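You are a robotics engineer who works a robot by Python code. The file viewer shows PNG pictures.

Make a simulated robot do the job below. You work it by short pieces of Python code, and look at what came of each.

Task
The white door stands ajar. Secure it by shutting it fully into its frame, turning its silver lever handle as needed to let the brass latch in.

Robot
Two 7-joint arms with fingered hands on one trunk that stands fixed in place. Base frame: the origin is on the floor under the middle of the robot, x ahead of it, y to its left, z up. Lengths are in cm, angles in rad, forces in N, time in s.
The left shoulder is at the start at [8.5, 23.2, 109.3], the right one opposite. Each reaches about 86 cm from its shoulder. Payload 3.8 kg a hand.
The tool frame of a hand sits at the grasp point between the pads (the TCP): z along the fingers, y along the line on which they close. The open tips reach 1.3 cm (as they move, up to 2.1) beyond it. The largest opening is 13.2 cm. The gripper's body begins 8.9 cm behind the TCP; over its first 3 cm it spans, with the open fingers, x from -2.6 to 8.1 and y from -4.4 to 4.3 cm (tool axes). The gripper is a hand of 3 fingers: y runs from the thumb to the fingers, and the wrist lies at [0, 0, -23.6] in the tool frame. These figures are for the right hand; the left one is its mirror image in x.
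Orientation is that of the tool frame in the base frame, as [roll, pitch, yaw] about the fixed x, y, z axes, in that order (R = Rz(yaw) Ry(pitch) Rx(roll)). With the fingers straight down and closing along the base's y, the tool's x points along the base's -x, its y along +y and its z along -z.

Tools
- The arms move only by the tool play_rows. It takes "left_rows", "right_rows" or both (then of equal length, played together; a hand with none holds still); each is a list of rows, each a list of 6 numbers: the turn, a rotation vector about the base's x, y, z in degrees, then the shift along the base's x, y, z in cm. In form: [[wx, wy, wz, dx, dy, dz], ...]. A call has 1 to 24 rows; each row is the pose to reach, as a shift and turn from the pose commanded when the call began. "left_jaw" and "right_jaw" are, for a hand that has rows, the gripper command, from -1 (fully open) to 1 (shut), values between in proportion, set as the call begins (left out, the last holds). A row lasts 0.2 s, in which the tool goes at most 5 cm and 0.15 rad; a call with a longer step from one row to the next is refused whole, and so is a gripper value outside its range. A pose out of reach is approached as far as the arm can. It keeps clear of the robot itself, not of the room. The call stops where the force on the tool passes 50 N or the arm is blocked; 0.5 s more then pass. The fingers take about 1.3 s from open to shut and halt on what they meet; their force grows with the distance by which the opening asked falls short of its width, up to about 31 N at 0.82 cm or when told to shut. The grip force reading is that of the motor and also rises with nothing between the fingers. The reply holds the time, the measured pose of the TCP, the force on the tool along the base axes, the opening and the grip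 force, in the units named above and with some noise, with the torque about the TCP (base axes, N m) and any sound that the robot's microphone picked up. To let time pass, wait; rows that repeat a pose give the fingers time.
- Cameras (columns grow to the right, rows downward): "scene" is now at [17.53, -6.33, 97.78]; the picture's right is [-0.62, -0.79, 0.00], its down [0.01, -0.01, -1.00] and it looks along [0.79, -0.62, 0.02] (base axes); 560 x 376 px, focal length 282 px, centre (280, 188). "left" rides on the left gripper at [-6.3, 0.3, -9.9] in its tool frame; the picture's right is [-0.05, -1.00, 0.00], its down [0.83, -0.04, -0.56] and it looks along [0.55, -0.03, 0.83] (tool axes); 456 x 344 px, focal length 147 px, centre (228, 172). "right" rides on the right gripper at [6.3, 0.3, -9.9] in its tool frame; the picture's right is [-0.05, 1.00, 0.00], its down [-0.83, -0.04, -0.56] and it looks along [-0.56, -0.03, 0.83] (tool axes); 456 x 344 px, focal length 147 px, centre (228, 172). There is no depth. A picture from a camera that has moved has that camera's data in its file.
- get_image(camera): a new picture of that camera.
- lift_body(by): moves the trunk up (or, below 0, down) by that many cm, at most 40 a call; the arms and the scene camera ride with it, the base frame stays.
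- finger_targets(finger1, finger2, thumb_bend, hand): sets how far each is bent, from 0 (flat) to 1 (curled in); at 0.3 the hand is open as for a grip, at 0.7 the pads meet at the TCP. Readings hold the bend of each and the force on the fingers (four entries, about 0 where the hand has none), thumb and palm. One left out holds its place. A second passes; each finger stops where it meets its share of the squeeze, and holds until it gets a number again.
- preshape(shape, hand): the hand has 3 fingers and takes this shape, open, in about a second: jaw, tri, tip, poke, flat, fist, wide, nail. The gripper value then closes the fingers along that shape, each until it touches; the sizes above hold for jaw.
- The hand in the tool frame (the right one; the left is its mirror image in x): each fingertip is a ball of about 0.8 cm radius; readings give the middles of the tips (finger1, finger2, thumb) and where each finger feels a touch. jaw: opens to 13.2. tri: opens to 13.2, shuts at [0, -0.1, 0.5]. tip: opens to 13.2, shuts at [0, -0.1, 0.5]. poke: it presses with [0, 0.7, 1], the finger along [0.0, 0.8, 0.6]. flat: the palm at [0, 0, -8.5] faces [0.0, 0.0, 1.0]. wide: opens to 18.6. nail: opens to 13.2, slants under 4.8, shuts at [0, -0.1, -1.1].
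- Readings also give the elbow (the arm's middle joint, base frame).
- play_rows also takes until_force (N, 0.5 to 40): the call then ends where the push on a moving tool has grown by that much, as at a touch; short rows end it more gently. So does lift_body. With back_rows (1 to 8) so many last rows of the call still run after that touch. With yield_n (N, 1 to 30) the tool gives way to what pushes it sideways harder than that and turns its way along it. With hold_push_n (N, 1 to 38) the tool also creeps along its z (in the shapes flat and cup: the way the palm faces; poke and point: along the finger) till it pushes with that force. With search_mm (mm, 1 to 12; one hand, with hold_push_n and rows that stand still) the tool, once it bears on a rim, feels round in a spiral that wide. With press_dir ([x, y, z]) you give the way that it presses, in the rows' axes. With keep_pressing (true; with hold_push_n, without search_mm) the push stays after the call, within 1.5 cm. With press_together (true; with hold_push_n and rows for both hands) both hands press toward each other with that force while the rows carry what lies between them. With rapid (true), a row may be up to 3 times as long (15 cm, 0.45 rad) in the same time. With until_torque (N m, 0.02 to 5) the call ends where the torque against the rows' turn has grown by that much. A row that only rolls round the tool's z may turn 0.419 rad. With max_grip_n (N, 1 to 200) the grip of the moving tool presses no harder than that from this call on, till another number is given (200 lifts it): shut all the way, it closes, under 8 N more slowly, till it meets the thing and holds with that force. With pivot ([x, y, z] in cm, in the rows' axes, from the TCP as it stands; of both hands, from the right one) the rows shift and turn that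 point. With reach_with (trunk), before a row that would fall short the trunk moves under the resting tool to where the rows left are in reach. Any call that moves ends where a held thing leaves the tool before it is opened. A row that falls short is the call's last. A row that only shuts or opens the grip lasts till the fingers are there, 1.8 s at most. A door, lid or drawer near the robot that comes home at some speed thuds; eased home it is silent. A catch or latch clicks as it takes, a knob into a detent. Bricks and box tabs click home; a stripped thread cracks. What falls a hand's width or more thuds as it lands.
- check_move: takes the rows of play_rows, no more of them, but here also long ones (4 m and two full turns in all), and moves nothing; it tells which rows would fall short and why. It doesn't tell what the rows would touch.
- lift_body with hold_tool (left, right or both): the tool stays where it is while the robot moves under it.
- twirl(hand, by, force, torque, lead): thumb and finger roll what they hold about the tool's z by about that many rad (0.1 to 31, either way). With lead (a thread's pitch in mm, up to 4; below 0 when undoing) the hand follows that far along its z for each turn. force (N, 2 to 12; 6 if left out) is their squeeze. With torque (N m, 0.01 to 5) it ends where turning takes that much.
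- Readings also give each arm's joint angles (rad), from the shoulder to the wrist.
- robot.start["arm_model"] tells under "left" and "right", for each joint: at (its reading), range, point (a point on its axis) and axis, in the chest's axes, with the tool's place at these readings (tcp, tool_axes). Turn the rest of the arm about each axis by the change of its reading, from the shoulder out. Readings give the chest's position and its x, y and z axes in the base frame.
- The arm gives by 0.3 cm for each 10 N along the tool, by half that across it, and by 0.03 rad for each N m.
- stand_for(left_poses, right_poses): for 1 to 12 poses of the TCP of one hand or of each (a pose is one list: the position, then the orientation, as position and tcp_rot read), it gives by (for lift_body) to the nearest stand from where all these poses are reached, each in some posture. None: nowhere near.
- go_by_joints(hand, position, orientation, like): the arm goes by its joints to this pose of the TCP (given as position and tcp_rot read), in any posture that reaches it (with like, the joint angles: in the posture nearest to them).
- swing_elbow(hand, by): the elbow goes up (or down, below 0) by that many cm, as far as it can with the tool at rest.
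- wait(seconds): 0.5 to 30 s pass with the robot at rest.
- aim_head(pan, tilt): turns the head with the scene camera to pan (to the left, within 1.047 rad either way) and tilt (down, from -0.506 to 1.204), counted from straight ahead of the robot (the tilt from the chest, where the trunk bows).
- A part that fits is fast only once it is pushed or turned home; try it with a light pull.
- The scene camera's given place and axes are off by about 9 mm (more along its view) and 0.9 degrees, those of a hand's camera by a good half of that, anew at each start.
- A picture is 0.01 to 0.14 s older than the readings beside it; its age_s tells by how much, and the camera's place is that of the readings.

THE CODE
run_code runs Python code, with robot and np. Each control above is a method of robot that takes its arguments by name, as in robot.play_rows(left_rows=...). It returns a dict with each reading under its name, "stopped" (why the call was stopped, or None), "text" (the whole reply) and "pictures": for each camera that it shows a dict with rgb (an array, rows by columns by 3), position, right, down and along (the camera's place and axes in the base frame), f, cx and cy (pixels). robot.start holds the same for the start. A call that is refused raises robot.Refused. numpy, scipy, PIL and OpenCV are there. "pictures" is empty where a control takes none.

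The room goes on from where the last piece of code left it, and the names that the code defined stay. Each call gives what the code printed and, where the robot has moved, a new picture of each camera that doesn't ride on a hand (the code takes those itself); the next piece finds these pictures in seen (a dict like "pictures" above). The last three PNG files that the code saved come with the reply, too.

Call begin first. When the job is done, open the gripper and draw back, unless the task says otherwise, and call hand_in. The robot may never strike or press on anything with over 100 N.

Request:
begin()

```text
The code runs in /workdir/runs/start0.
t: 0.0
left_position: [43.87, -3.68, 107.56]
left_tcp_rot: [-3.14, 0.001, -3.141]
left_force: [0.0, 0.3, -0.3]
left_ft_torque: [0.03, -0.01, 0.02]
left_opening: 13.19
left_finger_force: 0.1
left_shape: jaw
left_bend: [0.3, 0.3, 0.3]
left_finger forces: [0.1, 0.0, 0.0, 0.0, 0.0, 0.1]
left_fingertips: [[-1.22, 7.33, 0.46], [1.27, 7.4, 0.47], [0.0, -7.61, 0.35]]
left_joint angles: [2.59, 0.702, -1.466, 1.499, -0.984, 1.646, -0.206]
left_elbow: [35.09, 24.73, 127.48]
right_position: [22.3, -29.72, 117.7]
right_tcp_rot: [-3.14, 0.001, -3.14]
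right_force: [0.7, -0.6, 0.2]
right_ft_torque: [0.03, 0.03, 0.02]
right_opening: 13.18
right_finger_force: 0.0
right_shape: jaw
right_bend: [0.3, 0.3, 0.3]
right_finger forces: [0.0, 0.1, 0.0, 0.0, 0.0, 0.0]
right_fingertips: [[1.18, 7.32, 0.47], [-1.12, 7.3, 0.53], [-0.01, -7.55, 0.4]]
right_joint angles: [1.227, 2.522, 0.04, 2.028, -0.412, 1.892, 2.231]
right_elbow: [0.13, -45.25, 129.43]
trunk travel left (down, up): [-37.5, 10.7]
chest position: [4.09, 0.03, 107.48]
chest axes: [[0.8929, -0.0002, -0.4503], [0.0002, 1.0, 0.0], [0.4503, -0.0001, 0.8929]]
head pan, tilt: [-0.665, -0.016]
at 0 s; pictures: scene
```

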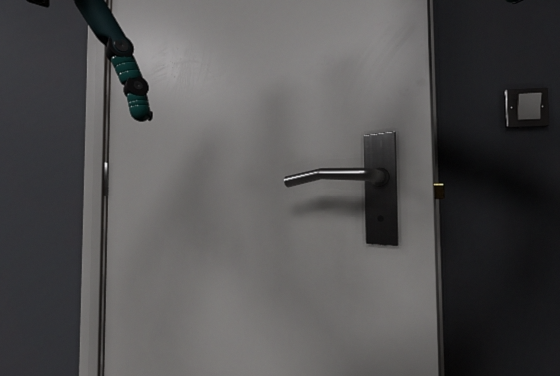

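```python
from PIL import Image
import json
print(robot.start.keys())
print(robot.start['arm_model'])
def save(p,name,sc=2):
    im=Image.fromarray(p['rgb']); im=im.resize((im.width*sc,im.height*sc),Image.LANCZOS); im.save(name)
def cam(p): return {k:(np.round(v,3).tolist() if k!='rgb' else None) for k,v in p.items()}
P={}
for c in ['scene','left','right']:
    r=robot.get_image(camera=c)
    P[c]=r['pictures'][c]; print(cam(P[c])); save(P[c],c+'.png')
```

```text
dict_keys(['stopped', 'text', 't', 'left_position', 'left_tcp_rot', 'left_force', 'left_ft_torque', 'left_opening', 'left_finger_force', 'left_shape', 'left_bend', 'left_finger forces', 'left_fingertips', 'left_joint angles', 'left_elbow', 'right_position', 'right_tcp_rot', 'right_force', 'right_ft_torque', 'right_opening', 'right_finger_force', 'right_shape', 'right_bend', 'right_finger forces', 'right_fingertips', 'right_joint angles', 'right_elbow', 'trunk travel left (down, up)', 'chest position', 'chest axes', 'head pan, tilt', 'pictures', 'arm_model'])
{'left': {'at': [2.59077, 0.70162, -1.4659, 1.49941, -0.98506, 1.64637, -0.20595], 'range': [[-1.15192, 2.96706], [-0.40143, 2.56563], [-2.56563, 2.56563], [0.03491, 2.51327], [-2.86234, 2.86234], [-2.00713, 2.00713], [-3.00197, 3.00197]], 'point': [[2.0, 17.39, 0.0], [3.07, 23.17, 3.61], [7.73, 24.54, 11.97], [18.94, 24.82, 31.78], [21.75, 16.15, 35.83], [24.75, -3.6, 39.07], [27.22, -3.6, 34.15]], 'axis': [[0.0, -0.9553, -0.2955], [-0.8521, -0.1547, 0.5], [-0.4818, -0.1416, -0.8648], [0.8688, 0.0514, -0.4924], [-0.1483, 0.976, -0.1598], [0.874, 0.2049, 0.4407], [-0.4503, 0.0004, 0.8929]], 'slides': [False, False, False, False, False, False, False], 'tcp': [35.39, -3.61, 17.96], 'tool_axes': [[-0.8929, -0.0005, -0.4503], [-0.0002, 1.0, -0.0006], [0.4503,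 -0.0004, -0.8929]]}, 'right': {'at': [1.22609, 2.52218, 0.04084, 2.02755, -0.4126, 1.89159, 2.23018], 'range': [[-1.15192, 2.96706], [-0.40143, 2.56563], [-2.56563, 2.56563], [0.03491, 2.51327], [-2.86234, 2.86234], [-2.00713, 2.00713], [-3.00197, 3.00197]], 'point': [[2.0, -17.39, 0.0], [3.92, -23.89, 1.29], [-1.6, -30.65, 5.46], [-13.57, -45.53, 17.84], [-9.66, -41.45, 26.06], [1.01, -29.67, 38.59], [3.49, -29.68, 33.68]], 'axis': [[0.0, -0.9553, 0.2955], [-0.3379, -0.2781, -0.8991], [-0.5707, -0.6992, 0.4307], [-0.7616, 0.6467, 0.0407], [0.5273, 0.5819, 0.6191], [-0.5466, 0.7902, -0.2772], [0.451, -0.001, -0.8925]], 'slides': [False, False, False, False, False, False, False], 'tcp': [11.67, -29.7, 17.49], 'tool_axes': [[-0.8925, -0.0003, -0.451], [0.0002, 1.0, -0.001], [0.451, -0.001, -0.8925]]}}
{'position': [17.53, -6.33, 97.78], 'right': [-0.617, -0.787, 0.0], 'down': [0.012, -0.01, -1.0], 'along': [0.787, -0.617, 0.016], 'f': 282.5, 'cx': 280.0, 'cy': 188.0, 'age_s': 0.085, 'rgb': None}
{'position': [49.9, -3.2, 117.35], 'right': [0.052, -0.999, 0.0], 'down': [-0.83, -0.043, 0.556], 'along': [-0.555, -0.029, -0.831], 'f': 147.1, 'cx': 228.0, 'cy': 172.0, 'age_s': 0.091, 'rgb': None}
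{'position': [16.18, -29.46, 127.8], 'right': [0.052, 0.999, -0.001], 'down': [0.83, -0.042, 0.556], 'along': [0.555, -0.029, -0.831], 'f': 147.1, 'cx': 228.0, 'cy': 172.0, 'age_s': 0.069, 'rgb': None}
at 0 s; pictures: scene.png, left.png, right.png
```

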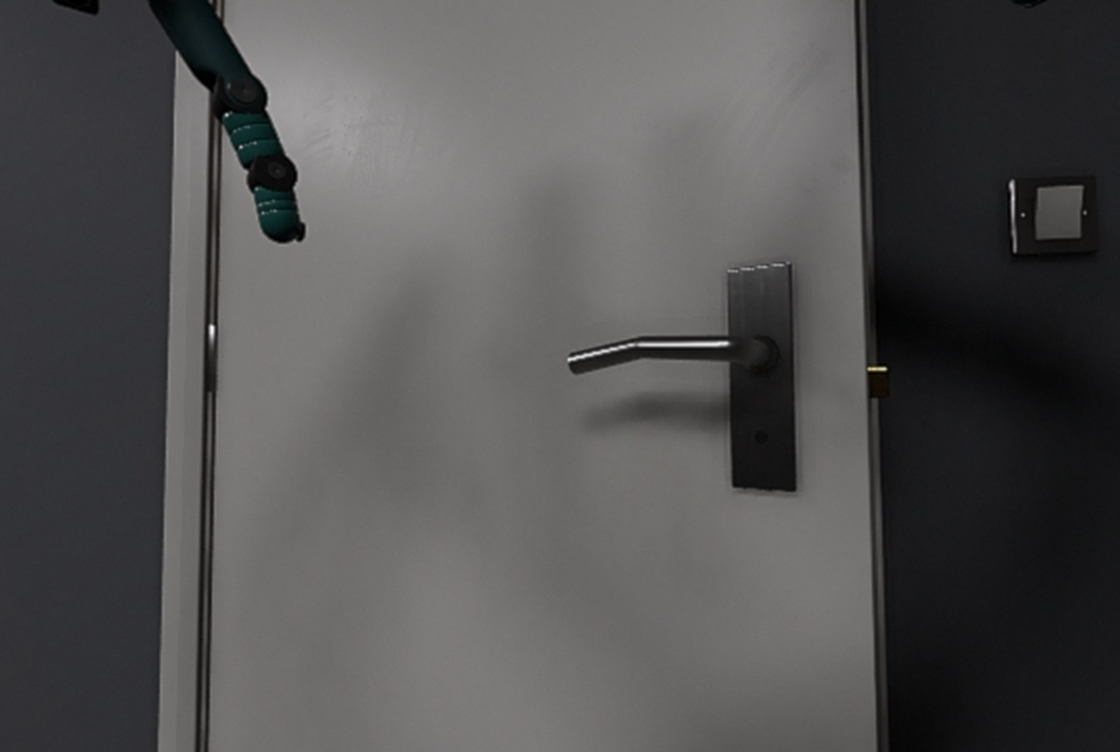

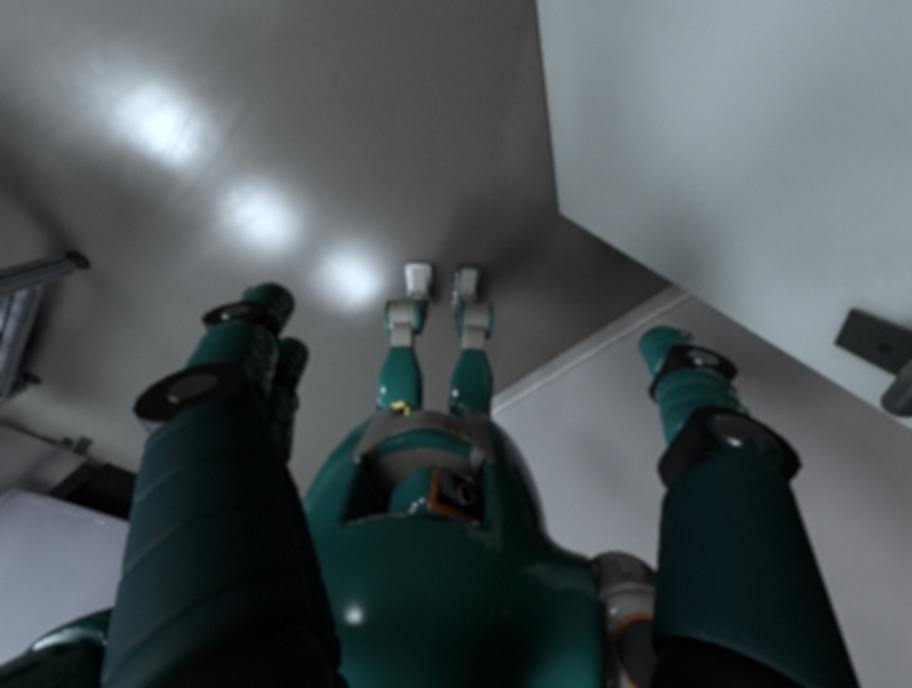

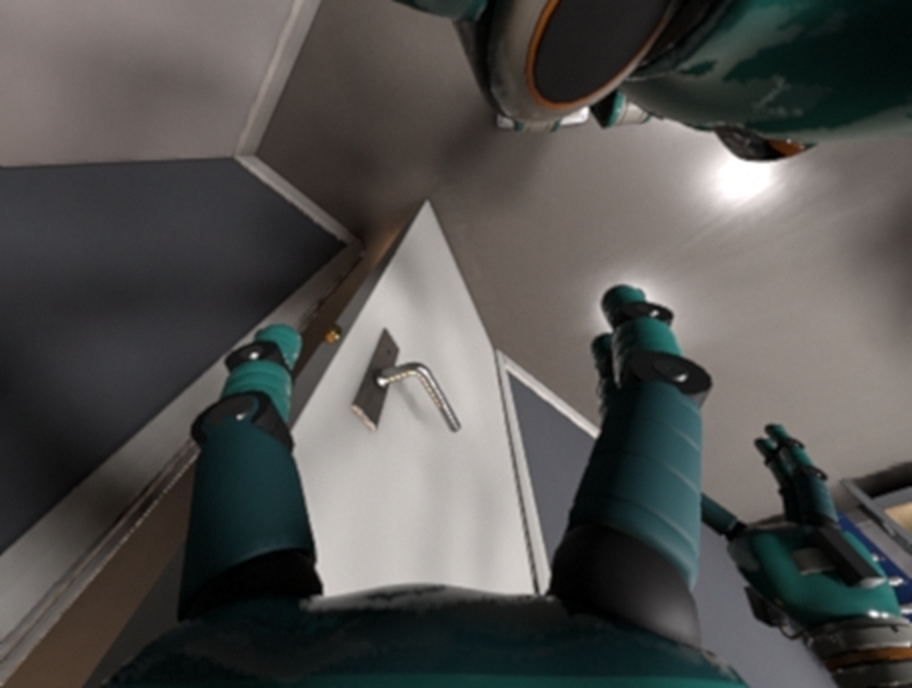

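```python
def ray(p,u,v,sc=2):
    u=u/sc; v=v/sc
    d=np.array(p['along'])+np.array(p['right'])*(u-p['cx'])/p['f']+np.array(p['down'])*(v-p['cy'])/p['f']
    return np.array(p['position'],float), d/np.linalg.norm(d)
def tri(*rs):
    A=np.zeros((3,3));b=np.zeros(3)
    for o,d in rs:
        M=np.eye(3)-np.outer(d,d);A+=M;b+=M@o
    x=np.linalg.solve(A,b)
    return np.round(x,2),[round(float(np.linalg.norm(np.cross(x-o,d))),2) for o,d in rs]
def onz(r,z=0):
    o,d=r; return np.round(o+d*(z-o[2])/d[2],2)
def proj(p,x,sc=2):
    d=np.array(x)-np.array(p['position']); z=d@np.array(p['along'])
    return np.round([sc*(p['cx']+p['f']*(d@np.array(p['right']))/z), sc*(p['cy']+p['f']*(d@np.array(p['down']))/z)],1)
S,L,R=P['scene'],P['left'],P['right']
print('lever tip',tri(ray(S,571,364),ray(R,457,429)))
print('latch',tri(ray(S,878,382),ray(R,332,336)))
print('plate TL',tri(ray(S,727,268),ray(R,374,430)))
print('plate TR',tri(ray(S,791,262),ray(R,351,405)))
print('plate BR',tri(ray(S,796,491),ray(R,385,328),ray(L,836,343)))
print('plate BL',tri(ray(S,733,487),ray(R,399,348),ray(L,852,309)))
print('rose',tri(ray(S,762,354),ray(R,380,378)))
print('door bottom corner',onz(ray(R,428,200),1),onz(ray(L,560,212),1))
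print('door bottom hinge',onz(ray(R,496,350),1), onz(ray(L,537,0),1))
print('frame',onz(ray(R,364,247)),onz(ray(R,255,155)),onz(ray(R,500,349)),onz(ray(R,598,428)))
```

```text
lever tip (array([ 48.98, -31.42,  99.58]), [0.56, 0.56])
latch (array([ 33.91, -45.3 ,  98.04]), [0.23, 0.23])
plate TL (array([ 41.51, -39.92, 106.05]), [0.13, 0.13])
plate TR (array([ 37.62, -41.51, 106.01]), [0.12, 0.12])
plate BR (array([ 36.38, -40.67,  92.26]), [1.28, 0.34, 1.32])
plate BL (array([ 39.98, -39.29,  92.17]), [1.32, 0.3, 1.37])
rose (array([ 39.08, -40.16,  99.95]), [0.24, 0.24])
door bottom corner [ 32.71 -41.38   1.  ] [ 32.17 -42.3    1.  ]
door bottom hinge [105.72 -13.14   1.  ] [ 83.63 -23.17   1.  ]
frame [ 49.6  -70.76   0.  ] [  14.72 -103.11    0.  ] [105.89 -10.92   0.  ] [171.36  54.21  -0.  ]
at 0 s; pictures: none, as the robot has not moved
```

```python
ims=[]
H={}
for pan,tilt in [(0.6,0.2),(0.0,0.2),(-1.04,0.0),(-0.6,0.8)]:
    r=robot.aim_head(pan=pan,tilt=tilt)
    p=r['pictures'].get('scene') or robot.get_image(camera='scene')['pictures']['scene']
    H[(pan,tilt)]=p; print(cam(p)); ims.append(p['rgb'])
Image.fromarray(np.vstack([np.hstack(ims[:2]),np.hstack(ims[2:])])).save('look.png')
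r=robot.aim_head(pan=-0.8,tilt=0.0)
```

```text
{'position': [18.21, 5.96, 95.52], 'right': [0.564, -0.826, 0.0], 'down': [-0.165, -0.113, -0.98], 'along': [0.809, 0.552, -0.2], 'f': 282.5, 'cx': 280.0, 'cy': 188.0, 'age_s': 0.089, 'rgb': None}
{'position': [20.05, 0.01, 95.52], 'right': [0.001, -1.0, 0.0], 'down': [-0.2, -0.0, -0.98], 'along': [0.98, 0.001, -0.2], 'f': 282.5, 'cx': 280.0, 'cy': 188.0, 'age_s': 0.088, 'rgb': None}
{'position': [16.65, -7.37, 97.61], 'right': [-0.716, -0.698, 0.0], 'down': [-0.001, 0.001, -1.0], 'along': [0.698, -0.716, -0.001], 'f': 282.5, 'cx': 280.0, 'cy': 188.0, 'age_s': 0.082, 'rgb': None}
{'position': [16.87, -5.05, 89.48], 'right': [-0.564, -0.826, 0.0], 'down': [-0.593, 0.405, -0.696], 'along': [0.575, -0.392, -0.718], 'f': 282.5, 'cx': 280.0, 'cy': 188.0, 'age_s': 0.077, 'rgb': None}
at 8 s; pictures: scene, look.png
```

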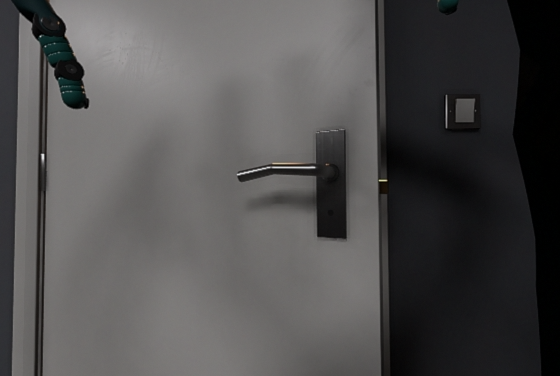

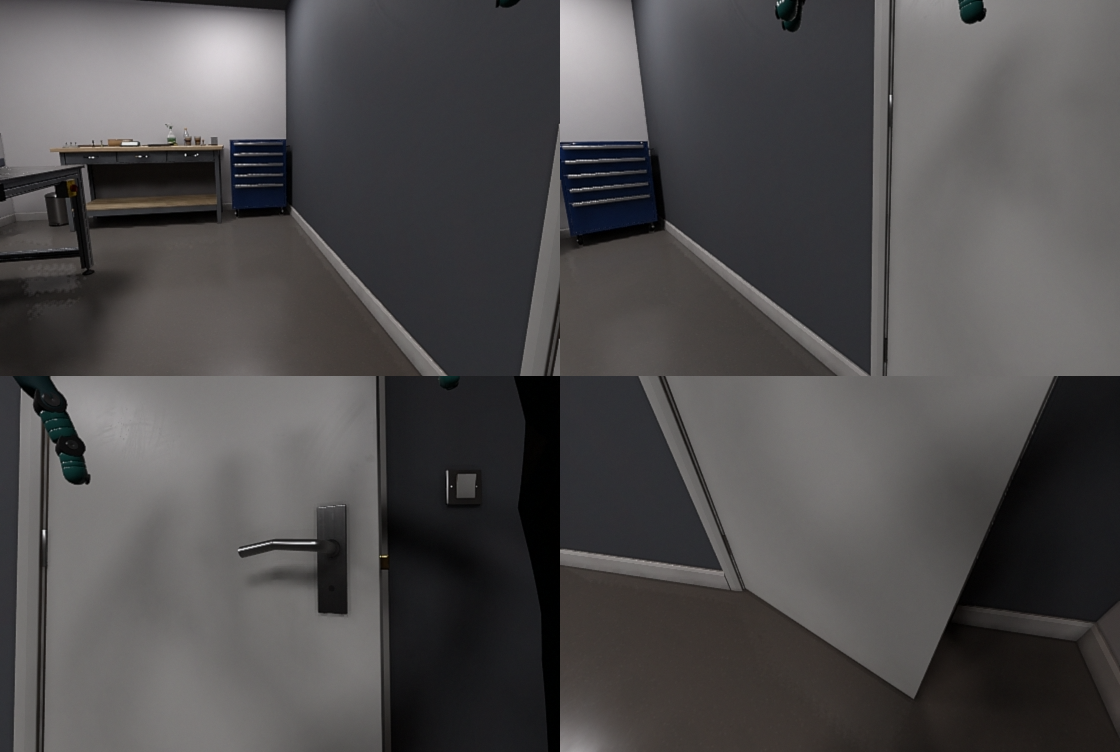

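```python
from scipy.spatial.transform import Rotation as Rot
D=H[(-0.6,0.8)]
save(D,'down.png',2)
for n,(u,v) in dict(corner=(915,698),hinge=(745,589),skirtL=(560,566),skirtL2=(726,588),skR=(952,622),skR2=(1078,640)).items():
    print(n,onz(ray(D,u-560,v-376,1),0),onz(ray(D,u-560,v-376,1),1))
def state():
    return robot.get_image(camera='scene')
def pose(r,h): return np.array(r[h+'_position']), Rot.from_euler('xyz',r[h+'_tcp_rot'])
def Rgrip(ang,flip=False,pitch=0):
    # ang: door direction angle (from free edge to hinge), deg
    a=np.radians(ang); z=np.array([np.sin(a),-np.cos(a),0]); y=np.array([0,0,1. if not flip else -1.])
    x=np.cross(y,z); M=np.c_[x,y,z]
    return Rot.from_matrix(M)
for flip in (False,True):
    ps=[]
    for ang,pt in [(21,[40,-25,100]),(21,[44.5,-34.5,100]),(33,[49,-45,100]),(45,[56,-56,100])]:
        ps.append(list(pt)+Rgrip(ang,flip).as_euler('xyz').tolist())
    print(flip,Rgrip(21,flip).as_matrix().round(2))
    print(robot.stand_for(right_poses=ps)['text'])
    print(robot.stand_for(left_poses=ps)['text'])
```

```text
corner [ 29.18 -40.9    0.  ] [ 29.05 -40.5    1.  ]
hinge [ 98.63 -14.11   0.  ] [ 97.72 -14.01   1.  ]
skirtL [156.73  48.07   0.  ] [155.16  47.48   1.  ]
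skirtL2 [103.5   -7.91   0.  ] [102.53  -7.87   1.  ]
skR [ 40.77 -71.26   0.  ] [ 40.5  -70.52   1.  ]
skR2 [  11.01 -101.89    0.  ] [  11.07 -100.81    1.  ]
False [[ 0.93  0.    0.36]
 [ 0.36  0.   -0.93]
 [ 0.    1.    0.  ]]
by: 0.0
by: None
True [[-0.93  0.    0.36]
 [-0.36  0.   -0.93]
 [ 0.   -1.    0.  ]]
by: 0.0
by: None
at 8 s; pictures: scene, down.png
```

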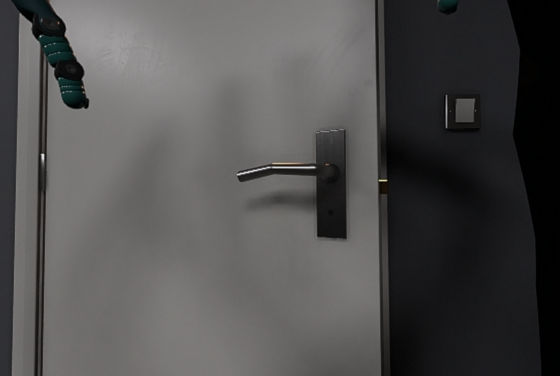

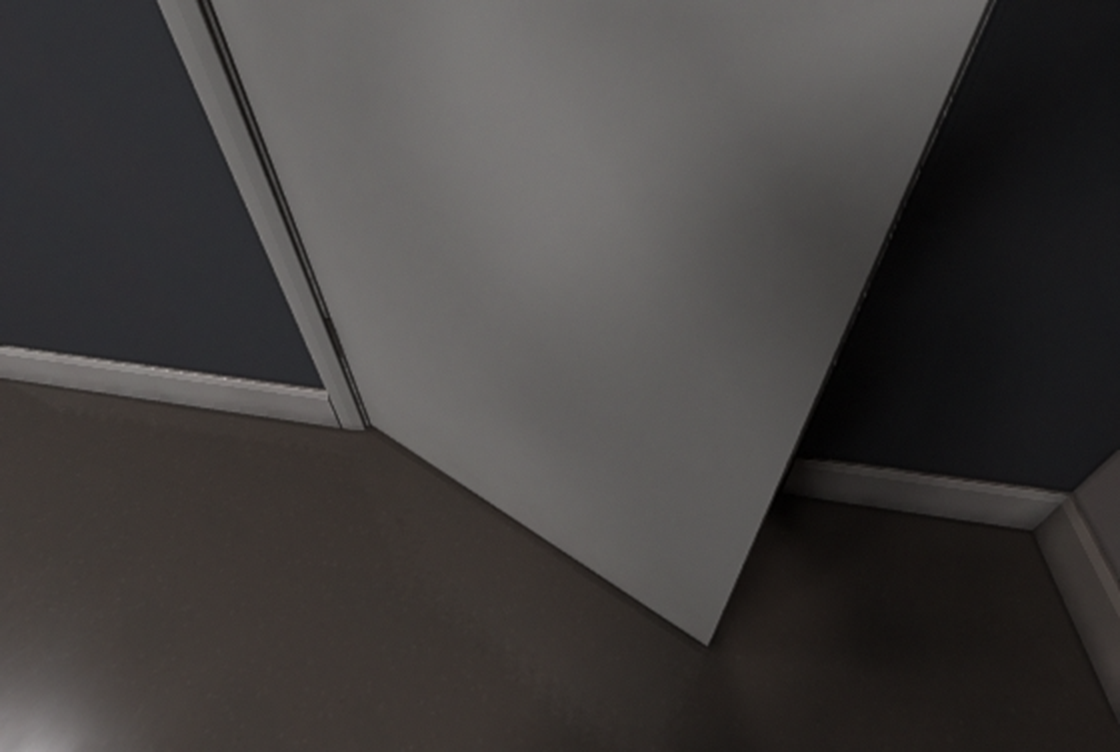

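```python
def rows_to(p0,R0,p1,R1,step=3.0,astep=0.1,n=None):
    rv=(R1*R0.inv()).as_rotvec(); dp=np.array(p1)-np.array(p0)
    if n is None: n=int(max(1,np.ceil(np.linalg.norm(dp)/step),np.ceil(np.linalg.norm(rv)/astep)))
    return [list(np.degrees(rv)*k/n)+list(dp*k/n) for k in range(1,n+1)]
def brief(r,h='right'):
    print('t',r['t'],'stopped',r['stopped'])
    for k in ['position','tcp_rot','force','ft_torque','opening','finger_force','finger forces','joint angles','elbow']:
        print('  ',k,r.get(h+'_'+k))
    for l in r['text'].split('\n'):
        if any(w in l.lower() for w in ['sound','click','thud','heard','short']): print('  !!',l)
rows=[[0,0,0,-0.5*k,3.0*k,0] for k in range(1,11)]
print(robot.check_move(left_rows=rows)['text'])
r=robot.play_rows(left_rows=rows); print(r['text'])
AM=robot.start['arm_model']
def fk(q,h,st):
    m=AM[h]; Rm=np.eye(3); t=np.zeros(3); pts=[]
    for i in range(7):
        p=np.array(m['point'][i]); a=np.array(m['axis'][i]); a=a/np.linalg.norm(a)
        pts.append(Rm@p+t)
        Ri=Rot.from_rotvec(a*(q[i]-m['at'][i])).as_matrix()
        t=Rm@(p-Ri@p)+t; Rm=Rm@Ri
    C=np.array(st['chest axes']).T; c=np.array(st['chest position'])
    tcp=C@(Rm@np.array(m['tcp'])+t)+c
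    Rt=C@Rm@np.array(m['tool_axes']).T
    return tcp,Rt,np.array([C@p+c for p in pts])
print(fk(r['right_joint angles'],'right',r))
print(fk(r['left_joint angles'],'left',r))
```

```text
every row is in reach
left fingertips at the last pose, as now bent (base frame): [[40.0, 33.8, 107.0], [37.6, 33.8, 107.0], [38.8, 18.9, 107.1]]
t: 10.3
left_position: [38.76, 26.56, 107.54]
left_tcp_rot: [-3.139, 0.001, -3.141]
left_force: [-1.2, 0.3, 0.3]
left_ft_torque: [0.04, 0.01, 0.0]
left_opening: 13.19
left_finger_force: 0.0
left_shape: jaw
left_bend: [0.3, 0.3, 0.3]
left_finger forces: [0.0, 0.1, 0.0, 0.0, 0.0, 0.1]
left_fingertips: [[-1.22, 7.33, 0.46], [1.27, 7.4, 0.47], [0.0, -7.61, 0.35]]
left_joint angles: [2.513, 1.616, -1.433, 2.042, -0.988, 1.819, -0.543]
left_elbow: [21.64, 49.68, 122.28]
right_position: [22.28, -29.72, 117.68]
right_tcp_rot: [-3.14, 0.001, -3.14]
right_force: [0.5, -0.1, 0.1]
right_ft_torque: [0.0, -0.03, 0.01]
right_opening: 13.18
right_finger_force: 0.2
right_shape: jaw
right_bend: [0.3, 0.3, 0.3]
right_finger forces: [0.1, 0.0, 0.0, 0.0, 0.0, 0.0]
right_fingertips: [[1.18, 7.32, 0.47], [-1.12, 7.3, 0.53], [-0.01, -7.55, 0.4]]
right_joint angles: [1.227, 2.522, 0.04, 2.028, -0.412, 1.892, 2.231]
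right_elbow: [0.13, -45.25, 129.43]
left joints allow a turn about the tool's z of: [2.443, -3.491]
trunk travel left (down, up): [-37.5, 10.7]
chest position: [4.08, 0.03, 107.46]
chest axes: [[0.8928, 0.0, -0.4505], [0.0, 1.0, 0.0], [0.4505, 0.0, 0.8928]]
head pan, tilt: [-0.801, 0.0]
(array([ 22.35391734, -29.6726544 , 117.808027  ]), array([[-9.99999644e-01,  3.69447986e-04, -1.50531581e-04],
       [ 3.42017503e-04,  1.00000029e+00, -5.85771191e-04],
       [ 1.50031164e-04, -5.68550910e-04, -9.99999986e-01]]), array([[ 5.86560000e+00, -1.73600000e+01,  1.06559000e+02],
       [ 8.16223170e+00, -2.38594836e+01,  1.06846961e+02],
       [ 5.10989025e+00, -3.06221148e+01,  1.13052518e+02],
       [-6.24968671e-03, -4.55096276e+01,  1.29489040e+02],
       [ 7.18808194e+00, -4.14309077e+01,  1.35066855e+02],
       [ 2.23595265e+01, -2.96524474e+01,  1.41448450e+02],
       [ 2.23576892e+01, -2.96601690e+01,  1.35947558e+02]]))
(array([ 38.717785  ,  26.51764452, 107.46076252]), array([[-1.0000396 ,  0.00120708, -0.00152103],
       [ 0.00115754,  0.99999885, -0.00107076],
       [ 0.00151959, -0.00111828, -1.00003965]]), array([[  5.8656    ,  17.42      , 106.559     ],
       [  8.52701292,  23.22612074, 109.16511342],
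       [ 11.90165006,  31.58249328, 112.66739236],
       [ 21.95778161,  49.63889113, 122.20822054],
       [ 28.63433289,  43.34712991, 126.12069087],
       [ 38.7592897 ,  26.54692686, 131.10104083],
       [ 38.7407364 ,  26.53981596, 125.59575421]]))
at 10 s; pictures: scene
```

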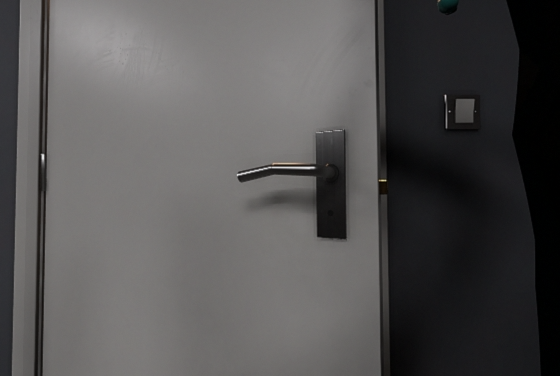

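```python
from scipy.optimize import least_squares
st=r
rng=np.array(AM['right']['range'])
def ik(p,Rt,q0,h='right',w=0.02):
    def f(q):
        t,Rm,_=fk(q,h,st)
        return np.r_[(t-p)/10,Rot.from_matrix(Rm@Rt.as_matrix().T).as_rotvec(),w*0.1*(q-q0)]
    s=least_squares(f,np.clip(q0,rng[:,0]+.03,rng[:,1]-.03),bounds=(rng[:,0]+.02,rng[:,1]-.02))
    return s.x,np.linalg.norm(s.fun[:6])
HG=np.array([103,-14.,0])
def clear(pts,ang):
    a=np.radians(ang); u=np.array([np.cos(a),np.sin(a)]); e=HG[:2]-77*u
    out=[]
    for A,B in zip(pts[1:-1],pts[2:]):
        for s in np.linspace(0,1,6):
            x=(A+(B-A)*s)[:2]; k=np.clip((x-e)@u,0,77); out.append(np.linalg.norm(x-e-k*u))
    return min(out)
np.random.seed(0)
for name,ang,pt,pitch,yaw in [('g0',21,[44.5,-34.5,100],0,0),('g0p',21,[44.5,-34.5,100],30,0),('g0y',21,[44.5,-34.5,100],0,20),('g1',40,[52,-51,100],0,0)]:
    Rg=Rot.from_euler('z',yaw,degrees=True)*Rgrip(ang)*Rot.from_euler('x',pitch,degrees=True)
    print(name,Rg.as_matrix()[:,2].round(2))
    sols=[]
    for i in range(25):
        q,e=ik(np.array(pt),Rg,np.random.uniform(rng[:,0],rng[:,1]))
        if e<0.01:
            pts=fk(q,'right',st)[2]; sols.append((pts[3][2],q.round(2),pts[3].round(0),round(clear(pts,ang),1)))
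    for s in sorted(sols,key=lambda s:s[0]): print('   ',*s[1:])
```

```text
g0 [ 0.36 -0.93  0.  ]
    [ 0.79 -0.04 -0.15  2.27  1.55  1.57 -2.57] [ 19. -19.  77.] 20.0
    [ 0.82  0.11 -0.23  2.27 -1.53 -1.73  0.57] [ 21. -23.  77.] 20.0
    [ 0.83  0.15 -0.25  2.28  1.63  1.78 -2.57] [ 21. -25.  77.] 19.7
    [ 0.77 -0.26 -0.04  2.27 -1.69 -1.33  0.59] [ 16. -13.  77.] 20.0
    [ 0.77 -0.28 -0.02  2.27  1.45  1.31 -2.55] [ 16. -12.  78.] 20.0
    [ 0.85  0.23 -0.29  2.28 -1.48 -1.86  0.58] [ 22. -27.  78.] 17.5
    [ 0.77 -0.38  0.03  2.27  1.4   1.2  -2.54] [15. -9. 79.] 20.0
    [ 0.77 -0.38  0.03  2.27  1.4   1.2  -2.54] [15. -9. 79.] 20.0
    [ 0.77 -0.38  0.03  2.27  1.4   1.2  -2.54] [15. -9. 79.] 20.0
    [ 0.89  0.34 -0.36  2.28 -1.43 -1.99  0.59] [ 24. -30.  79.] 14.1
    [ 0.89  0.34 -0.36  2.28 -1.43 -1.99  0.59] [ 24. -30.  79.] 14.1
g0p [ 0.31 -0.81 -0.5 ]
    [ 1.18 -0.08  0.1   2.3  -1.42 -1.99  0.19] [ 29. -15.  83.] 17.5
    [ 1.18 -0.08  0.1   2.3  -1.42 -1.99  0.19] [ 29. -15.  83.] 17.5
    [ 1.18 -0.08  0.1   2.3  -1.42 -1.99  0.19] [ 29. -15.  83.] 17.5
    [ 1.18 -0.08  0.1   2.3   1.72  1.99 -2.95] [ 29. -15.  83.] 17.5
    [ 1.18 -0.08  0.1   2.3   1.72  1.99 -2.95] [ 29. -15.  83.] 17.5
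    [ 1.18 -0.08  0.1   2.3   1.72  1.99 -2.95] [ 29. -15.  83.] 17.5
    [ 1.18 -0.08  0.1   2.3   1.72  1.99 -2.95] [ 29. -15.  83.] 17.5
    [ 1.18 -0.13  0.13  2.3   1.69  1.93 -2.96] [ 28. -14.  83.] 17.5
    [ 1.24 -0.38  0.3   2.31 -1.55 -1.66  0.16] [26. -7. 86.] 17.5
    [ 1.24 -0.38  0.3   2.31  1.59  1.66 -2.98] [26. -7. 86.] 17.5
    [ 1.24 -0.38  0.3   2.31  1.59  1.66 -2.98] [26. -7. 86.] 17.5
    [-0.52  2.55  1.11  2.2  -1.79  1.99 -0.63] [ 27. -41. 124.] 3.6
    [-0.52  2.55  1.11  2.2  -1.79  1.99 -0.63] [ 27. -41. 124.] 3.6
    [-0.52  2.55  1.11  2.2   1.35 -1.99  2.51] [ 27. -41. 124.] 3.6
    [ 2.62  1.22 -2.08  2.33 -1.78  1.99 -0.51] [ 30. -41. 126.] 1.3
    [ 2.62  1.22 -2.08  2.33 -1.78  1.99 -0.51] [ 30. -41. 126.] 1.3
    [ 2.62  1.22 -2.08  2.33  1.36 -1.99  2.64] [ 30. -41. 126.] 1.3
g0y [ 0.66 -0.75  0.  ]
g1 [ 0.64 -0.77  0.  ]
    [ 0.85  0.01  0.6   2.28  2.5   0.99 -2.98] [ 21. -22.  77.] 22.6
    [ 0.67  0.38  0.35  2.27 -0.65 -1.26  0.55] [ 17. -34.  77.] 22.6
    [ 0.94 -0.1   0.71  2.29 -0.61 -0.9   0.01] [ 22. -18.  78.] 22.6
    [ 1.13 -0.27  0.95  2.3  -0.48 -0.76 -0.3 ] [ 25. -12.  82.] 22.6
    [ 0.58  0.72  0.17  2.27  2.57  1.48 -2.28] [ 16. -44.  82.] 22.6
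    [ 0.58  0.73  0.17  2.27 -0.57 -1.49  0.88] [ 15. -44.  82.] 22.6
    [ 0.56  0.84  0.11  2.27 -0.53 -1.55  0.98] [ 15. -47.  85.] 22.6
    [ 1.37 -0.38  1.23  2.3  -0.29 -0.67 -0.66] [28. -8. 87.] 22.6
    [ 1.37 -0.38  1.23  2.3  -0.29 -0.67 -0.66] [28. -8. 87.] 22.6
    [ 0.55  1.    0.03  2.27  2.68  1.63 -2.01] [ 15. -50.  88.] 22.6
    [ 0.58  1.3  -0.16  2.27  2.84  1.75 -1.71] [ 16. -54.  97.] 22.6
    [ 0.59  1.36 -0.2   2.27 -0.27 -1.76  1.49] [ 16. -54.  98.] 22.6
    [ 0.6   1.38 -0.22  2.27 -0.25 -1.77  1.51] [ 16. -54.  99.] 22.6
    [ 1.97 -0.38  1.92  2.3   0.27 -0.66 -1.54] [ 33.  -3. 100.] 22.6
    [ 1.97 -0.38  1.92  2.3   0.27 -0.66 -1.54] [ 33.  -3. 100.] 22.6
    [ 1.65  1.73 -1.55  2.31  0.01 -1.83  2.03] [ 20. -54. 113.] 22.6
    [ 2.5   0.02  2.55  2.28 -2.5   0.98  0.76] [ 36.  -9. 118.] 22.6
    [ 2.5   0.02  2.55  2.28  0.64 -0.98 -2.38] [ 36.  -9. 118.] 22.6
    [-0.29  2.55  0.15  2.21 -2.71  1.64 -0.51] [ 25. -42. 126.] 22.6
    [-0.29  2.55  0.15  2.21 -2.71  1.64 -0.51] [ 25. -42. 126.] 22.6
at 10 s; pictures: none, as the robot has not moved
```

```python
from scipy.optimize import minimize
q0=np.array(st['right_joint angles'])
Rg=Rgrip(21); pg=np.array([47,-24.5,100.5])
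qg,e=ik(pg,Rg,np.array([0.85,0.1,-0.25,2.2,-1.5,-1.7,0.57])); print(qg.round(2),e,fk(qg,'right',st)[2].round(0))
def spheres(q):
    t,Rm,pts=fk(q,'right',st)
    S_=[(pts[2]+(pts[3]-pts[2])*s,6.0,0) for s in (0.5,1)]+[(pts[3]+(pts[5]-pts[3])*s,5.0,1) for s in (0.33,0.66,1)]
    for l,rad in [([0,0,-15],5),([5,0,-11],4),([0,0,-8],5),([0,6.5,-1],2.5),([0,-6.5,-1],2.5),([0,5,-5],3),([0,-5,-5],3)]:
        S_.append((t+Rm@np.array(l),rad,2))
    return S_
def clr(q,ang=21):
    a=np.radians(ang); u=np.array([np.cos(a),np.sin(a)]); n=np.array([u[1],-u[0]]); e=HG[:2]-78*u
    env=[];body=[]
    for x,rad,k in spheres(q):
        s=np.clip((x[:2]-e)@u,0,78); d=np.linalg.norm(x[:2]-e-s*u-2*n)-2-rad
        w1=-(x[:2]-np.array([12,-102]))@np.array([.72,-.69])-rad
        w2=(x[:2]-np.array([12,-102]))@np.array([.69,.72])-rad
        lv=np.array([38,-35.5,100])+np.clip((x-[38,-35.5,100])@np.r_[u,0],0,12)*np.r_[u,0]
        env.append(min(d,w1,w2,np.linalg.norm(x-lv)-1-rad))
        if k>0:
            c=np.array([4,0,min(x[2],108)]) if x[2]>85 else np.array([0,0,x[2]])
            body.append(np.linalg.norm(x-c)-17-rad)
    return np.array(env),np.array(body)
def path(W,n=8):
    Q=[q0]+list(W)+[qg]; out=[]
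    for a,b in zip(Q[:-1],Q[1:]):
        out+= [a+(b-a)*s for s in np.arange(n)/n]
    return out+[qg]
for q in path([],12):
    e,b=clr(q); t,Rm,pts=fk(q,'right',st); print(t.round(0),pts[3].round(0),pts[5].round(0),e.min().round(1),b.min().round(1))
```

```text
[ 0.97 -0.04 -0.37  2.02 -1.71 -1.83  0.63] 1.7638221934666104e-06 [[  6. -17. 107.]
 [  8. -24. 107.]
 [ 12. -22.  98.]
 [ 23. -17.  79.]
 [ 30. -11.  85.]
 [ 39.  -2. 101.]
 [ 40.  -8. 101.]]
[ 22. -30. 118.] [ -0. -46. 129.] [ 22. -30. 141.] 7.0 12.0
[ 31. -27. 116.] [  5. -50. 126.] [ 27. -33. 139.] 4.5 15.0
[ 39. -23. 116.] [ 10. -52. 122.] [ 31. -35. 135.] 0.5 18.7
[ 45. -19. 118.] [ 14. -54. 117.] [ 35. -37. 130.] -4.0 22.7
[ 51. -16. 120.] [ 19. -54. 112.] [ 39. -36. 125.] -6.1 26.3
[ 55. -15. 123.] [ 22. -53. 106.] [ 42. -35. 119.] -6.0 28.7
[ 57. -16. 125.] [ 25. -50. 100.] [ 44. -32. 114.] -6.3 29.1
[ 59. -18. 126.] [ 27. -47.  94.] [ 46. -28. 109.] -4.8 27.4
[ 59. -21. 124.] [ 28. -42.  89.] [ 46. -24. 105.] -4.8 24.7
[ 59. -24. 121.] [ 28. -36.  85.] [ 45. -18. 102.] -0.1 20.6
[ 56. -26. 115.] [ 28. -30.  82.] [ 44. -13. 100.] -0.2 15.8
[ 52. -27. 108.] [ 26. -23.  80.] [ 41.  -7. 100.] 2.3 10.5
[ 47. -25. 101.] [ 23. -17.  79.] [ 39.  -2. 101.] 6.5 5.3
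at 10 s; pictures: none, as the robot has not moved
```

```python
import time
def fkf(q):
    m=AM['right']; Rm=np.eye(3); t=np.zeros(3); pts=[]
    for i in range(7):
        p=PT[i]; K=KK[i]; th=q[i]-m['at'][i]
        pts.append(Rm@p+t)
        Ri=np.eye(3)+np.sin(th)*K+(1-np.cos(th))*K2[i]
        t=Rm@(p-Ri@p)+t; Rm=Rm@Ri
    return CC@(Rm@TCP+t)+cc, CC@Rm@TA, np.array(pts)@CC.T+cc
m=AM['right']; PT=np.array(m['point']); AX=np.array(m['axis']); AX/=np.linalg.norm(AX,axis=1)[:,None]
KK=[np.array([[0,-a[2],a[1]],[a[2],0,-a[0]],[-a[1],a[0],0]]) for a in AX]; K2=[k@k for k in KK]
CC=np.array(st['chest axes']).T; cc=np.array(st['chest position']); TCP=np.array(m['tcp']); TA=np.array(m['tool_axes']).T
LOC=np.array([[0,0,-15],[5,0,-11],[0,0,-8],[0,6.5,-1],[0,-6.5,-1],[0,5,-5],[0,-5,-5]],float); RAD=np.array([6,6,5,5,5,5,4,5,2.5,2.5,3,3])
def clr(q,ang=21):
    t,Rm,p=fkf(q)
    X=np.vstack([(p[2]+p[3])/2,p[3],p[3]+(p[5]-p[3])*.33,p[3]+(p[5]-p[3])*.66,p[5],t+LOC@Rm.T])
    a=np.radians(ang); u=np.array([np.cos(a),np.sin(a)]); n=np.array([u[1],-u[0]]); e=HG[:2]-78*u
    s=np.clip((X[:,:2]-e)@u,0,78); d=np.linalg.norm(X[:,:2]-e-s[:,None]*u-2*n,axis=1)-2
    w1=-(X[:,:2]-[12,-102])@np.array([.72,-.69]); w2=(X[:,:2]-[12,-102])@np.array([.69,.72])
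    u3=np.r_[u,0]; l0=np.array([38,-35.5,100]); lv=l0+np.clip((X-l0)@u3,0,12)[:,None]*u3
    env=np.min([d,w1,w2,np.linalg.norm(X-lv,axis=1)-1],axis=0)-RAD
    c=np.c_[np.interp(X[:,2],[70,90],[0,4]),np.zeros(len(X)),np.minimum(X[:,2],108)]
    body=(np.linalg.norm(X-c,axis=1)-17-RAD)[2:]
    return env,body
def res(w):
    W=w.reshape(-1,7); Q=np.vstack([q0,W,qg]); out=[(np.diff(Q,axis=0)*1.5).ravel()]
    for q in path(W,3)[1:-1]:
        e,b=clr(q); out+= [np.maximum(0,8-e),np.maximum(0,5-b)]
    return np.concatenate(out)
N=7; best=[]
t0=time.time()
for trial,bump in enumerate([np.zeros(7),np.array([-1,0,0,0,0,0,0]),np.array([0.8,-0.8,0,0,0,0,0]),np.array([-0.8,-0.5,0,0,0,-1,0])]):
    s=np.arange(1,N+1)[:,None]/(N+1); W=q0+(qg-q0)*s+bump*np.sin(np.pi*s)
    lo=np.tile(rng[:,0]+.08,N); hi=np.tile(rng[:,1]-.08,N)
    o=least_squares(res,np.clip(W.ravel(),lo+.01,hi-.01),bounds=(lo,hi),max_nfev=30)
    W=o.x.reshape(-1,7); cl=[clr(q) for q in path(W,6)]
    print(trial,o.cost,min(c[0].min() for c in cl),min(c[1].min() for c in cl),time.time()-t0); best.append((o.cost,W))
W=min(best,key=lambda b:b[0])[1]
for q in path(W,2):
    e,b=clr(q); t,Rm,pts=fkf(q); print(q.round(2),t.round(0),pts[3].round(0),pts[5].round(0),e.min().round(1),b.min().round(1))
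```

```text
0 59.97776281495729 -0.40380626888481697 4.27387797253337 11.521520853042603
1 9.672324988692248 6.541214563471378 4.807951336202528 22.266459226608276
2 11.126863841863685 1.1016563397031565 5.949878058730825 32.6830370426178
3 58.119402273533424 -0.3903517605061957 4.516140548864474 42.8897442817688
[ 1.23  2.52  0.04  2.03 -0.41  1.89  2.23] [ 22. -30. 118.] [ -0. -46. 129.] [ 22. -30. 141.] 7.0 12.0
[ 1.02  2.1   0.58  2.18 -0.43  1.86  2.07] [ 21. -25. 115.] [  9. -52. 123.] [ 19. -28. 138.] 10.0 5.7
[ 0.81  1.68  1.12  2.33 -0.45  1.83  1.9 ] [ 19. -24. 113.] [ 14. -55. 112.] [ 13. -35. 134.] 10.6 5.0
[ 0.46  1.25  1.3   2.38 -0.42  1.76  1.76] [ 18. -26. 110.] [ 11. -55.  98.] [ 17. -43. 125.] 7.2 6.6
[ 0.1   0.82  1.48  2.43 -0.38  1.7   1.63] [ 16. -27. 107.] [ -0. -50.  88.] [ 12. -49. 115.] 10.2 7.7
[-0.2   0.63  1.12  2.43 -0.43  1.5   1.51] [ 19. -26. 103.] [ -9. -45.  87.] [ 15. -50. 104.] 7.6 9.1
[-0.49  0.44  0.75  2.42 -0.48  1.3   1.39] [ 20. -26.  97.] [-18. -39.  90.] [ 11. -47.  93.] 10.3 10.8
[-0.43  0.47  0.42  2.36 -0.61  0.96  1.29] [ 28. -24.  91.] [-16. -39.  88.] [ 13. -42.  86.] 7.8 11.4
[-0.36  0.49  0.1   2.29 -0.73  0.63  1.2 ] [ 32. -20.  82.] [-15. -39.  86.] [ 14. -36.  80.] 9.9 9.0
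[-0.18  0.47 -0.02  2.21 -0.84  0.29  1.11] [ 40. -21.  78.] [-10. -39.  82.] [ 19. -33.  78.] 8.8 13.3
[ 0.    0.44 -0.14  2.12 -0.94 -0.05  1.03] [ 46. -22.  76.] [ -5. -38.  79.] [ 24. -29.  76.] 8.5 12.2
[ 0.18  0.36 -0.24  2.08 -1.04 -0.35  0.96] [ 51. -21.  78.] [  0. -35.  76.] [ 28. -23.  77.] 8.1 9.9
[ 0.35  0.28 -0.35  2.04 -1.15 -0.64  0.89] [ 55. -19.  81.] [  6. -31.  75.] [ 32. -17.  79.] 8.3 7.7
[ 0.52  0.19 -0.41  1.99 -1.25 -0.94  0.83] [ 57. -18.  85.] [ 11. -27.  74.] [ 35. -11.  83.] 8.7 6.0
[ 0.69  0.09 -0.48  1.95 -1.36 -1.23  0.76] [ 57. -16.  90.] [ 16. -23.  75.] [37. -5. 87.] 10.6 5.0
[ 0.83  0.02 -0.43  1.98 -1.53 -1.53  0.7 ] [ 53. -22.  97.] [ 20. -20.  77.] [38. -4. 94.] 8.1 5.6
[ 0.97 -0.04 -0.37  2.02 -1.71 -1.83  0.63] [ 47. -25. 101.] [ 23. -17.  79.] [ 39.  -2. 101.] 6.5 5.9
at 10 s; pictures: none, as the robot has not moved
```

```python
LOC=np.array([[0,0,-15],[5,0,-11],[0,0,-8],[0,0,-4],[0,0,-0.5]],float); RAD=np.array([6,6,5,5,5,5,4,5,4.5,2.5])
def clr(q,ang=21):
    t,Rm,p=fkf(q)
    X=np.vstack([(p[2]+p[3])/2,p[3],p[3]+(p[5]-p[3])*.33,p[3]+(p[5]-p[3])*.66,p[5],t+LOC@Rm.T])
    a=np.radians(ang); u=np.array([np.cos(a),np.sin(a)]); n=np.array([u[1],-u[0]]); e=HG[:2]-78*u
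    s=np.clip((X[:,:2]-e)@u,0,78); d=np.linalg.norm(X[:,:2]-e-s[:,None]*u-2*n,axis=1)-2
    w1=-(X[:,:2]-[12,-102])@np.array([.72,-.69]); w2=(X[:,:2]-[12,-102])@np.array([.69,.72])
    u3=np.r_[u,0]; l0=np.array([38,-35.5,100]); lv=l0+np.clip((X-l0)@u3,0,12)[:,None]*u3
    env=np.min([d,w1,w2,np.linalg.norm(X-lv,axis=1)-1],axis=0)-RAD
    c=np.c_[np.interp(X[:,2],[70,90],[0,4]),np.zeros(len(X)),np.minimum(X[:,2],108)]
    body=(np.linalg.norm(X-c,axis=1)-17-RAD)[2:]
    v=p[3]-p[1]; Xh=X[5:]; k=np.clip((Xh-p[1])@v/(v@v),0,1)
    sh=np.linalg.norm(Xh-p[1]-k[:,None]*v,axis=1)-7-RAD[5:]
    return env,np.r_[body,sh]
best=[]; t0=time.time()
s=np.arange(1,N+1)[:,None]/(N+1)
inits=[W, W+np.array([0,0,0,0,0,-0.5,0])*np.sin(np.pi*s), q0+(qg-q0)*s+np.array([-1.2,0,0.8,0,0,0,0])*np.sin(np.pi*s)]
for trial,W0 in enumerate(inits):
    o=least_squares(res,np.clip(W0.ravel(),lo+.01,hi-.01),bounds=(lo,hi),max_nfev=30)
    W1=o.x.reshape(-1,7); cl=[clr(q) for q in path(W1,6)]
    print(trial,o.cost,min(c[0].min() for c in cl),min(c[1].min() for c in cl),time.time()-t0); best.append((o.cost,W1))
W=min(best,key=lambda b:b[0])[1]
for q in path(W,2):
    e,b=clr(q); t,Rm,pts=fkf(q); print(q.round(2),t.round(0),pts[3].round(0),pts[5].round(0),e.min().round(1),b.min().round(1))
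```

```text
0 9.15246619705428 4.068444083625996 4.930492057976021 11.60119342803955
1 9.453197568851184 4.068444083625996 4.88997459117012 24.532641649246216
2 10.627142502712832 4.068444083625996 4.8737570799797965 37.64773440361023
[ 1.23  2.52  0.04  2.03 -0.41  1.89  2.23] [ 22. -30. 118.] [ -0. -46. 129.] [ 22. -30. 141.] 9.5 6.7
[ 1.09  2.18  0.48  2.1  -0.37  1.83  2.07] [ 21. -24. 117.] [  7. -51. 125.] [ 20. -28. 141.] 10.3 5.9
[ 0.95  1.84  0.93  2.16 -0.33  1.76  1.9 ] [ 17. -22. 119.] [ 13. -54. 117.] [ 15. -34. 139.] 10.1 5.0
[ 0.71  1.45  1.19  2.19 -0.29  1.7   1.74] [ 16. -25. 118.] [ 15. -55. 105.] [ 17. -44. 132.] 7.3 5.0
[ 0.48  1.06  1.46  2.21 -0.25  1.64  1.57] [ 15. -30. 118.] [ 11. -53.  92.] [ 14. -53. 122.] 9.6 5.0
[ 0.17  0.7   1.36  2.25 -0.27  1.58  1.45] [ 18. -32. 112.] [  1. -47.  84.] [ 15. -55. 109.] 7.7 5.0
[-0.14  0.34  1.26  2.3  -0.3   1.52  1.33] [ 18. -33. 106.] [-11. -38.  82.] [  8. -54.  98.] 9.7 4.9
[-0.18  0.21  0.91  2.37 -0.41  1.36  1.26] [ 22. -30. 102.] [-12. -33.  81.] [ 12. -48.  91.] 7.7 5.9
[-0.22  0.09  0.56  2.43 -0.51  1.2   1.19] [ 25. -24. 101.] [-13. -28.  81.] [ 14. -39.  86.] 9.2 7.1
[-0.08  0.08  0.33  2.4  -0.66  0.86  1.12] [ 34. -22.  99.] [ -9. -28.  78.] [ 20. -34.  84.] 7.6 8.0
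[ 0.06  0.08  0.11  2.36 -0.82  0.53  1.05] [ 41. -18.  99.] [ -4. -27.  76.] [ 25. -28.  84.] 9.5 5.5
[ 0.28  0.08 -0.02  2.28 -0.95  0.17  0.98] [ 49. -17.  99.] [  3. -26.  74.] [ 30. -23.  86.] 8.8 4.9
[ 0.49  0.07 -0.14  2.2  -1.09 -0.19  0.91] [ 55. -15. 101.] [ 10. -25.  74.] [ 35. -17.  89.] 9.9 5.4
[ 0.69  0.03 -0.28  2.13 -1.22 -0.56  0.84] [ 58. -12. 104.] [ 16. -22.  75.] [ 37. -10.  93.] 14.0 5.1
[ 0.89 -0.02 -0.42  2.06 -1.36 -0.92  0.77] [ 57.  -9. 109.] [ 21. -18.  78.] [37. -3. 98.] 18.8 5.0
[ 0.93 -0.03 -0.4   2.04 -1.53 -1.38  0.7 ] [ 54. -19. 105.] [ 22. -18.  78.] [38. -3. 99.] 10.5 5.5
[ 0.97 -0.04 -0.37  2.02 -1.71 -1.83  0.63] [ 47. -25. 101.] [ 23. -17.  79.] [ 39.  -2. 101.] 4.1 5.9
at 10 s; pictures: none, as the robot has not moved
```

```python
r=robot.play_rows(right_rows=[[0]*6]*2,right_jaw=0.9)
QP=path(W,2)
def goq(q):
    t,Rm,_=fkf(q)
    U,_,Vt=np.linalg.svd(Rm)
    r=robot.go_by_joints(hand='right',position=t.tolist(),orientation=Rot.from_matrix(U@Vt).as_euler('xyz').tolist(),like=q.tolist())
    dq=np.array(r['right_joint angles'])-q
    print(r['t'],r['stopped'],r['right_position'],r['right_elbow'],r['right_force'],np.abs(dq).max().round(2),r['chest position'])
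    return r,np.abs(dq).max()
for i in range(1,9):
    try: r,dq=goq(QP[i])
    except robot.Refused as ex: print('refused',i,ex); break
    if r['stopped'] or dq>0.3: print('break at',i,r['text']); break
```

```text
14.8 None [21.24, -23.69, 117.45] [7.26, -50.46, 125.0] [-0.2, 0.5, 0.2] 0.02 [4.07, 0.03, 107.53]
16.3 None [17.48, -22.0, 118.49] [12.77, -54.28, 116.94] [0.2, -0.2, 0.7] 0.02 [4.15, 0.09, 107.48]
refused 3 it found no way there; nothing moved
at 16 s; pictures: scene
```

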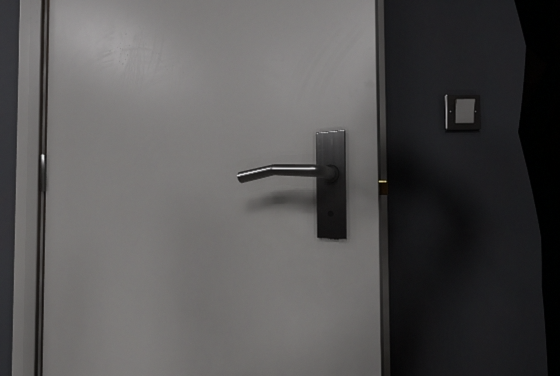

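```python
q0=np.array(r['right_joint angles'])
def res(w):
    W=w.reshape(-1,7); Q=np.vstack([q0,W,qg]); out=[(np.diff(Q,axis=0)*1.5).ravel()]
    pp=path(W,3)[1:-1]
    for j,q in enumerate(pp):
        e,b=clr(q); tgt=np.r_[np.full(8,5.),np.full(5,min(12,6+2*j))]
        out+= [np.maximum(0,8-e),np.maximum(0,tgt-b)]
    return np.concatenate(out)
best=[]; t0=time.time()
inits=[W, W+np.array([0,0,0,0,0,-0.8,0])*np.sin(np.pi*s), q0+(qg-q0)*s+np.array([-1.5,0,0.8,0,0,-0.5,0])*np.sin(np.pi*s)]
for trial,W0 in enumerate(inits):
    o=least_squares(res,np.clip(W0.ravel(),lo+.01,hi-.01),bounds=(lo,hi),max_nfev=30)
    W1=o.x.reshape(-1,7); cl=[clr(q) for q in path(W1,6)]
    print(trial,o.cost,min(c[0].min() for c in cl),min(c[1].min() for c in cl),time.time()-t0); best.append((o.cost,W1))
W=min(best,key=lambda b:b[0])[1]
for q in path(W,2):
    e,b=clr(q); t,Rm,pts=fkf(q); print(q.round(2),t.round(0),pts[3].round(0),pts[5].round(0),e.min().round(1),b[:8].min().round(1),b[8:].min().round(1))
```

```text
0 7.383051206330645 4.068444083625996 4.931820794291848 11.281993865966797
1 7.773975080395167 4.068444083625996 4.932601072583154 23.232887506484985
2 7.654658188496761 4.068444083625996 4.743957308973268 34.08839726448059
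[ 0.93  1.83  0.94  2.17 -0.33  1.76  1.9 ] [ 17. -22. 118.] [ 13. -54. 117.] [ 15. -34. 139.] 10.1 8.6 5.0
[ 0.77  1.54  1.17  2.02 -0.21  1.64  1.74] [ 15. -25. 125.] [ 15. -55. 108.] [ 17. -46. 136.] 7.5 13.4 8.2
[ 0.61  1.24  1.4   1.88 -0.09  1.53  1.57] [ 13. -35. 129.] [ 14. -55.  98.] [ 16. -59. 127.] 9.9 23.3 11.6
[ 0.38  0.95  1.4   1.86 -0.07  1.52  1.44] [ 17. -42. 124.] [  8. -52.  89.] [ 17. -64. 115.] 7.8 27.6 12.1
[ 0.15  0.66  1.41  1.84 -0.05  1.51  1.3 ] [ 17. -48. 117.] [ -0. -46.  83.] [ 12. -66. 102.] 10.1 30.7 12.7
[-0.12  0.42  1.2   1.9  -0.17  1.53  1.18] [ 19. -46. 105.] [ -9. -40.  83.] [  8. -62.  92.] 7.7 25.8 12.2
[-0.38  0.18  0.99  1.95 -0.29  1.54  1.07] [ 16. -43.  95.] [-17. -32.  85.] [  0. -56.  84.] 10.3 20.4 12.0
[-0.37  0.09  0.74  2.09 -0.42  1.41  1.01] [ 21. -35.  91.] [-17. -29.  84.] [  5. -48.  80.] 7.6 15.4 12.2
[-0.36  0.01  0.49  2.22 -0.55  1.28  0.95] [ 24. -27.  91.] [-17. -26.  83.] [  9. -40.  78.] 10.1 10.0 12.4
[-0.16  0.03  0.32  2.2  -0.69  0.93  0.9 ] [ 35. -24.  90.] [-11. -26.  79.] [ 18. -35.  78.] 7.6 7.2 17.0
[ 0.05  0.05  0.15  2.19 -0.83  0.58  0.85] [ 44. -20.  91.] [ -4. -26.  76.] [ 25. -29.  79.] 8.9 5.5 20.0
[ 0.26  0.05  0.02  2.15 -0.96  0.21  0.81] [ 52. -18.  93.] [  2. -25.  74.] [ 31. -23.  82.] 10.1 4.9 22.8
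[ 0.47  0.05 -0.11  2.1  -1.1  -0.16  0.77] [ 57. -15.  96.] [  9. -24.  74.] [ 36. -17.  86.] 10.9 5.4 24.2
[ 0.68  0.01 -0.26  2.06 -1.23 -0.53  0.74] [ 59. -12. 101.] [ 15. -21.  75.] [ 38. -10.  91.] 14.4 5.1 24.3
[ 0.88 -0.03 -0.41  2.01 -1.36 -0.9   0.7 ] [ 59.  -9. 107.] [ 21. -18.  78.] [38. -3. 97.] 18.6 5.0 23.1
[ 0.93 -0.04 -0.39  2.01 -1.53 -1.37  0.67] [ 55. -18. 104.] [ 22. -17.  78.] [38. -3. 99.] 10.5 5.5 19.8
[ 0.97 -0.04 -0.37  2.02 -1.71 -1.83  0.63] [ 47. -25. 101.] [ 23. -17.  79.] [ 39.  -2. 101.] 4.1 5.9 15.7
at 16 s; pictures: none, as the robot has not moved
```

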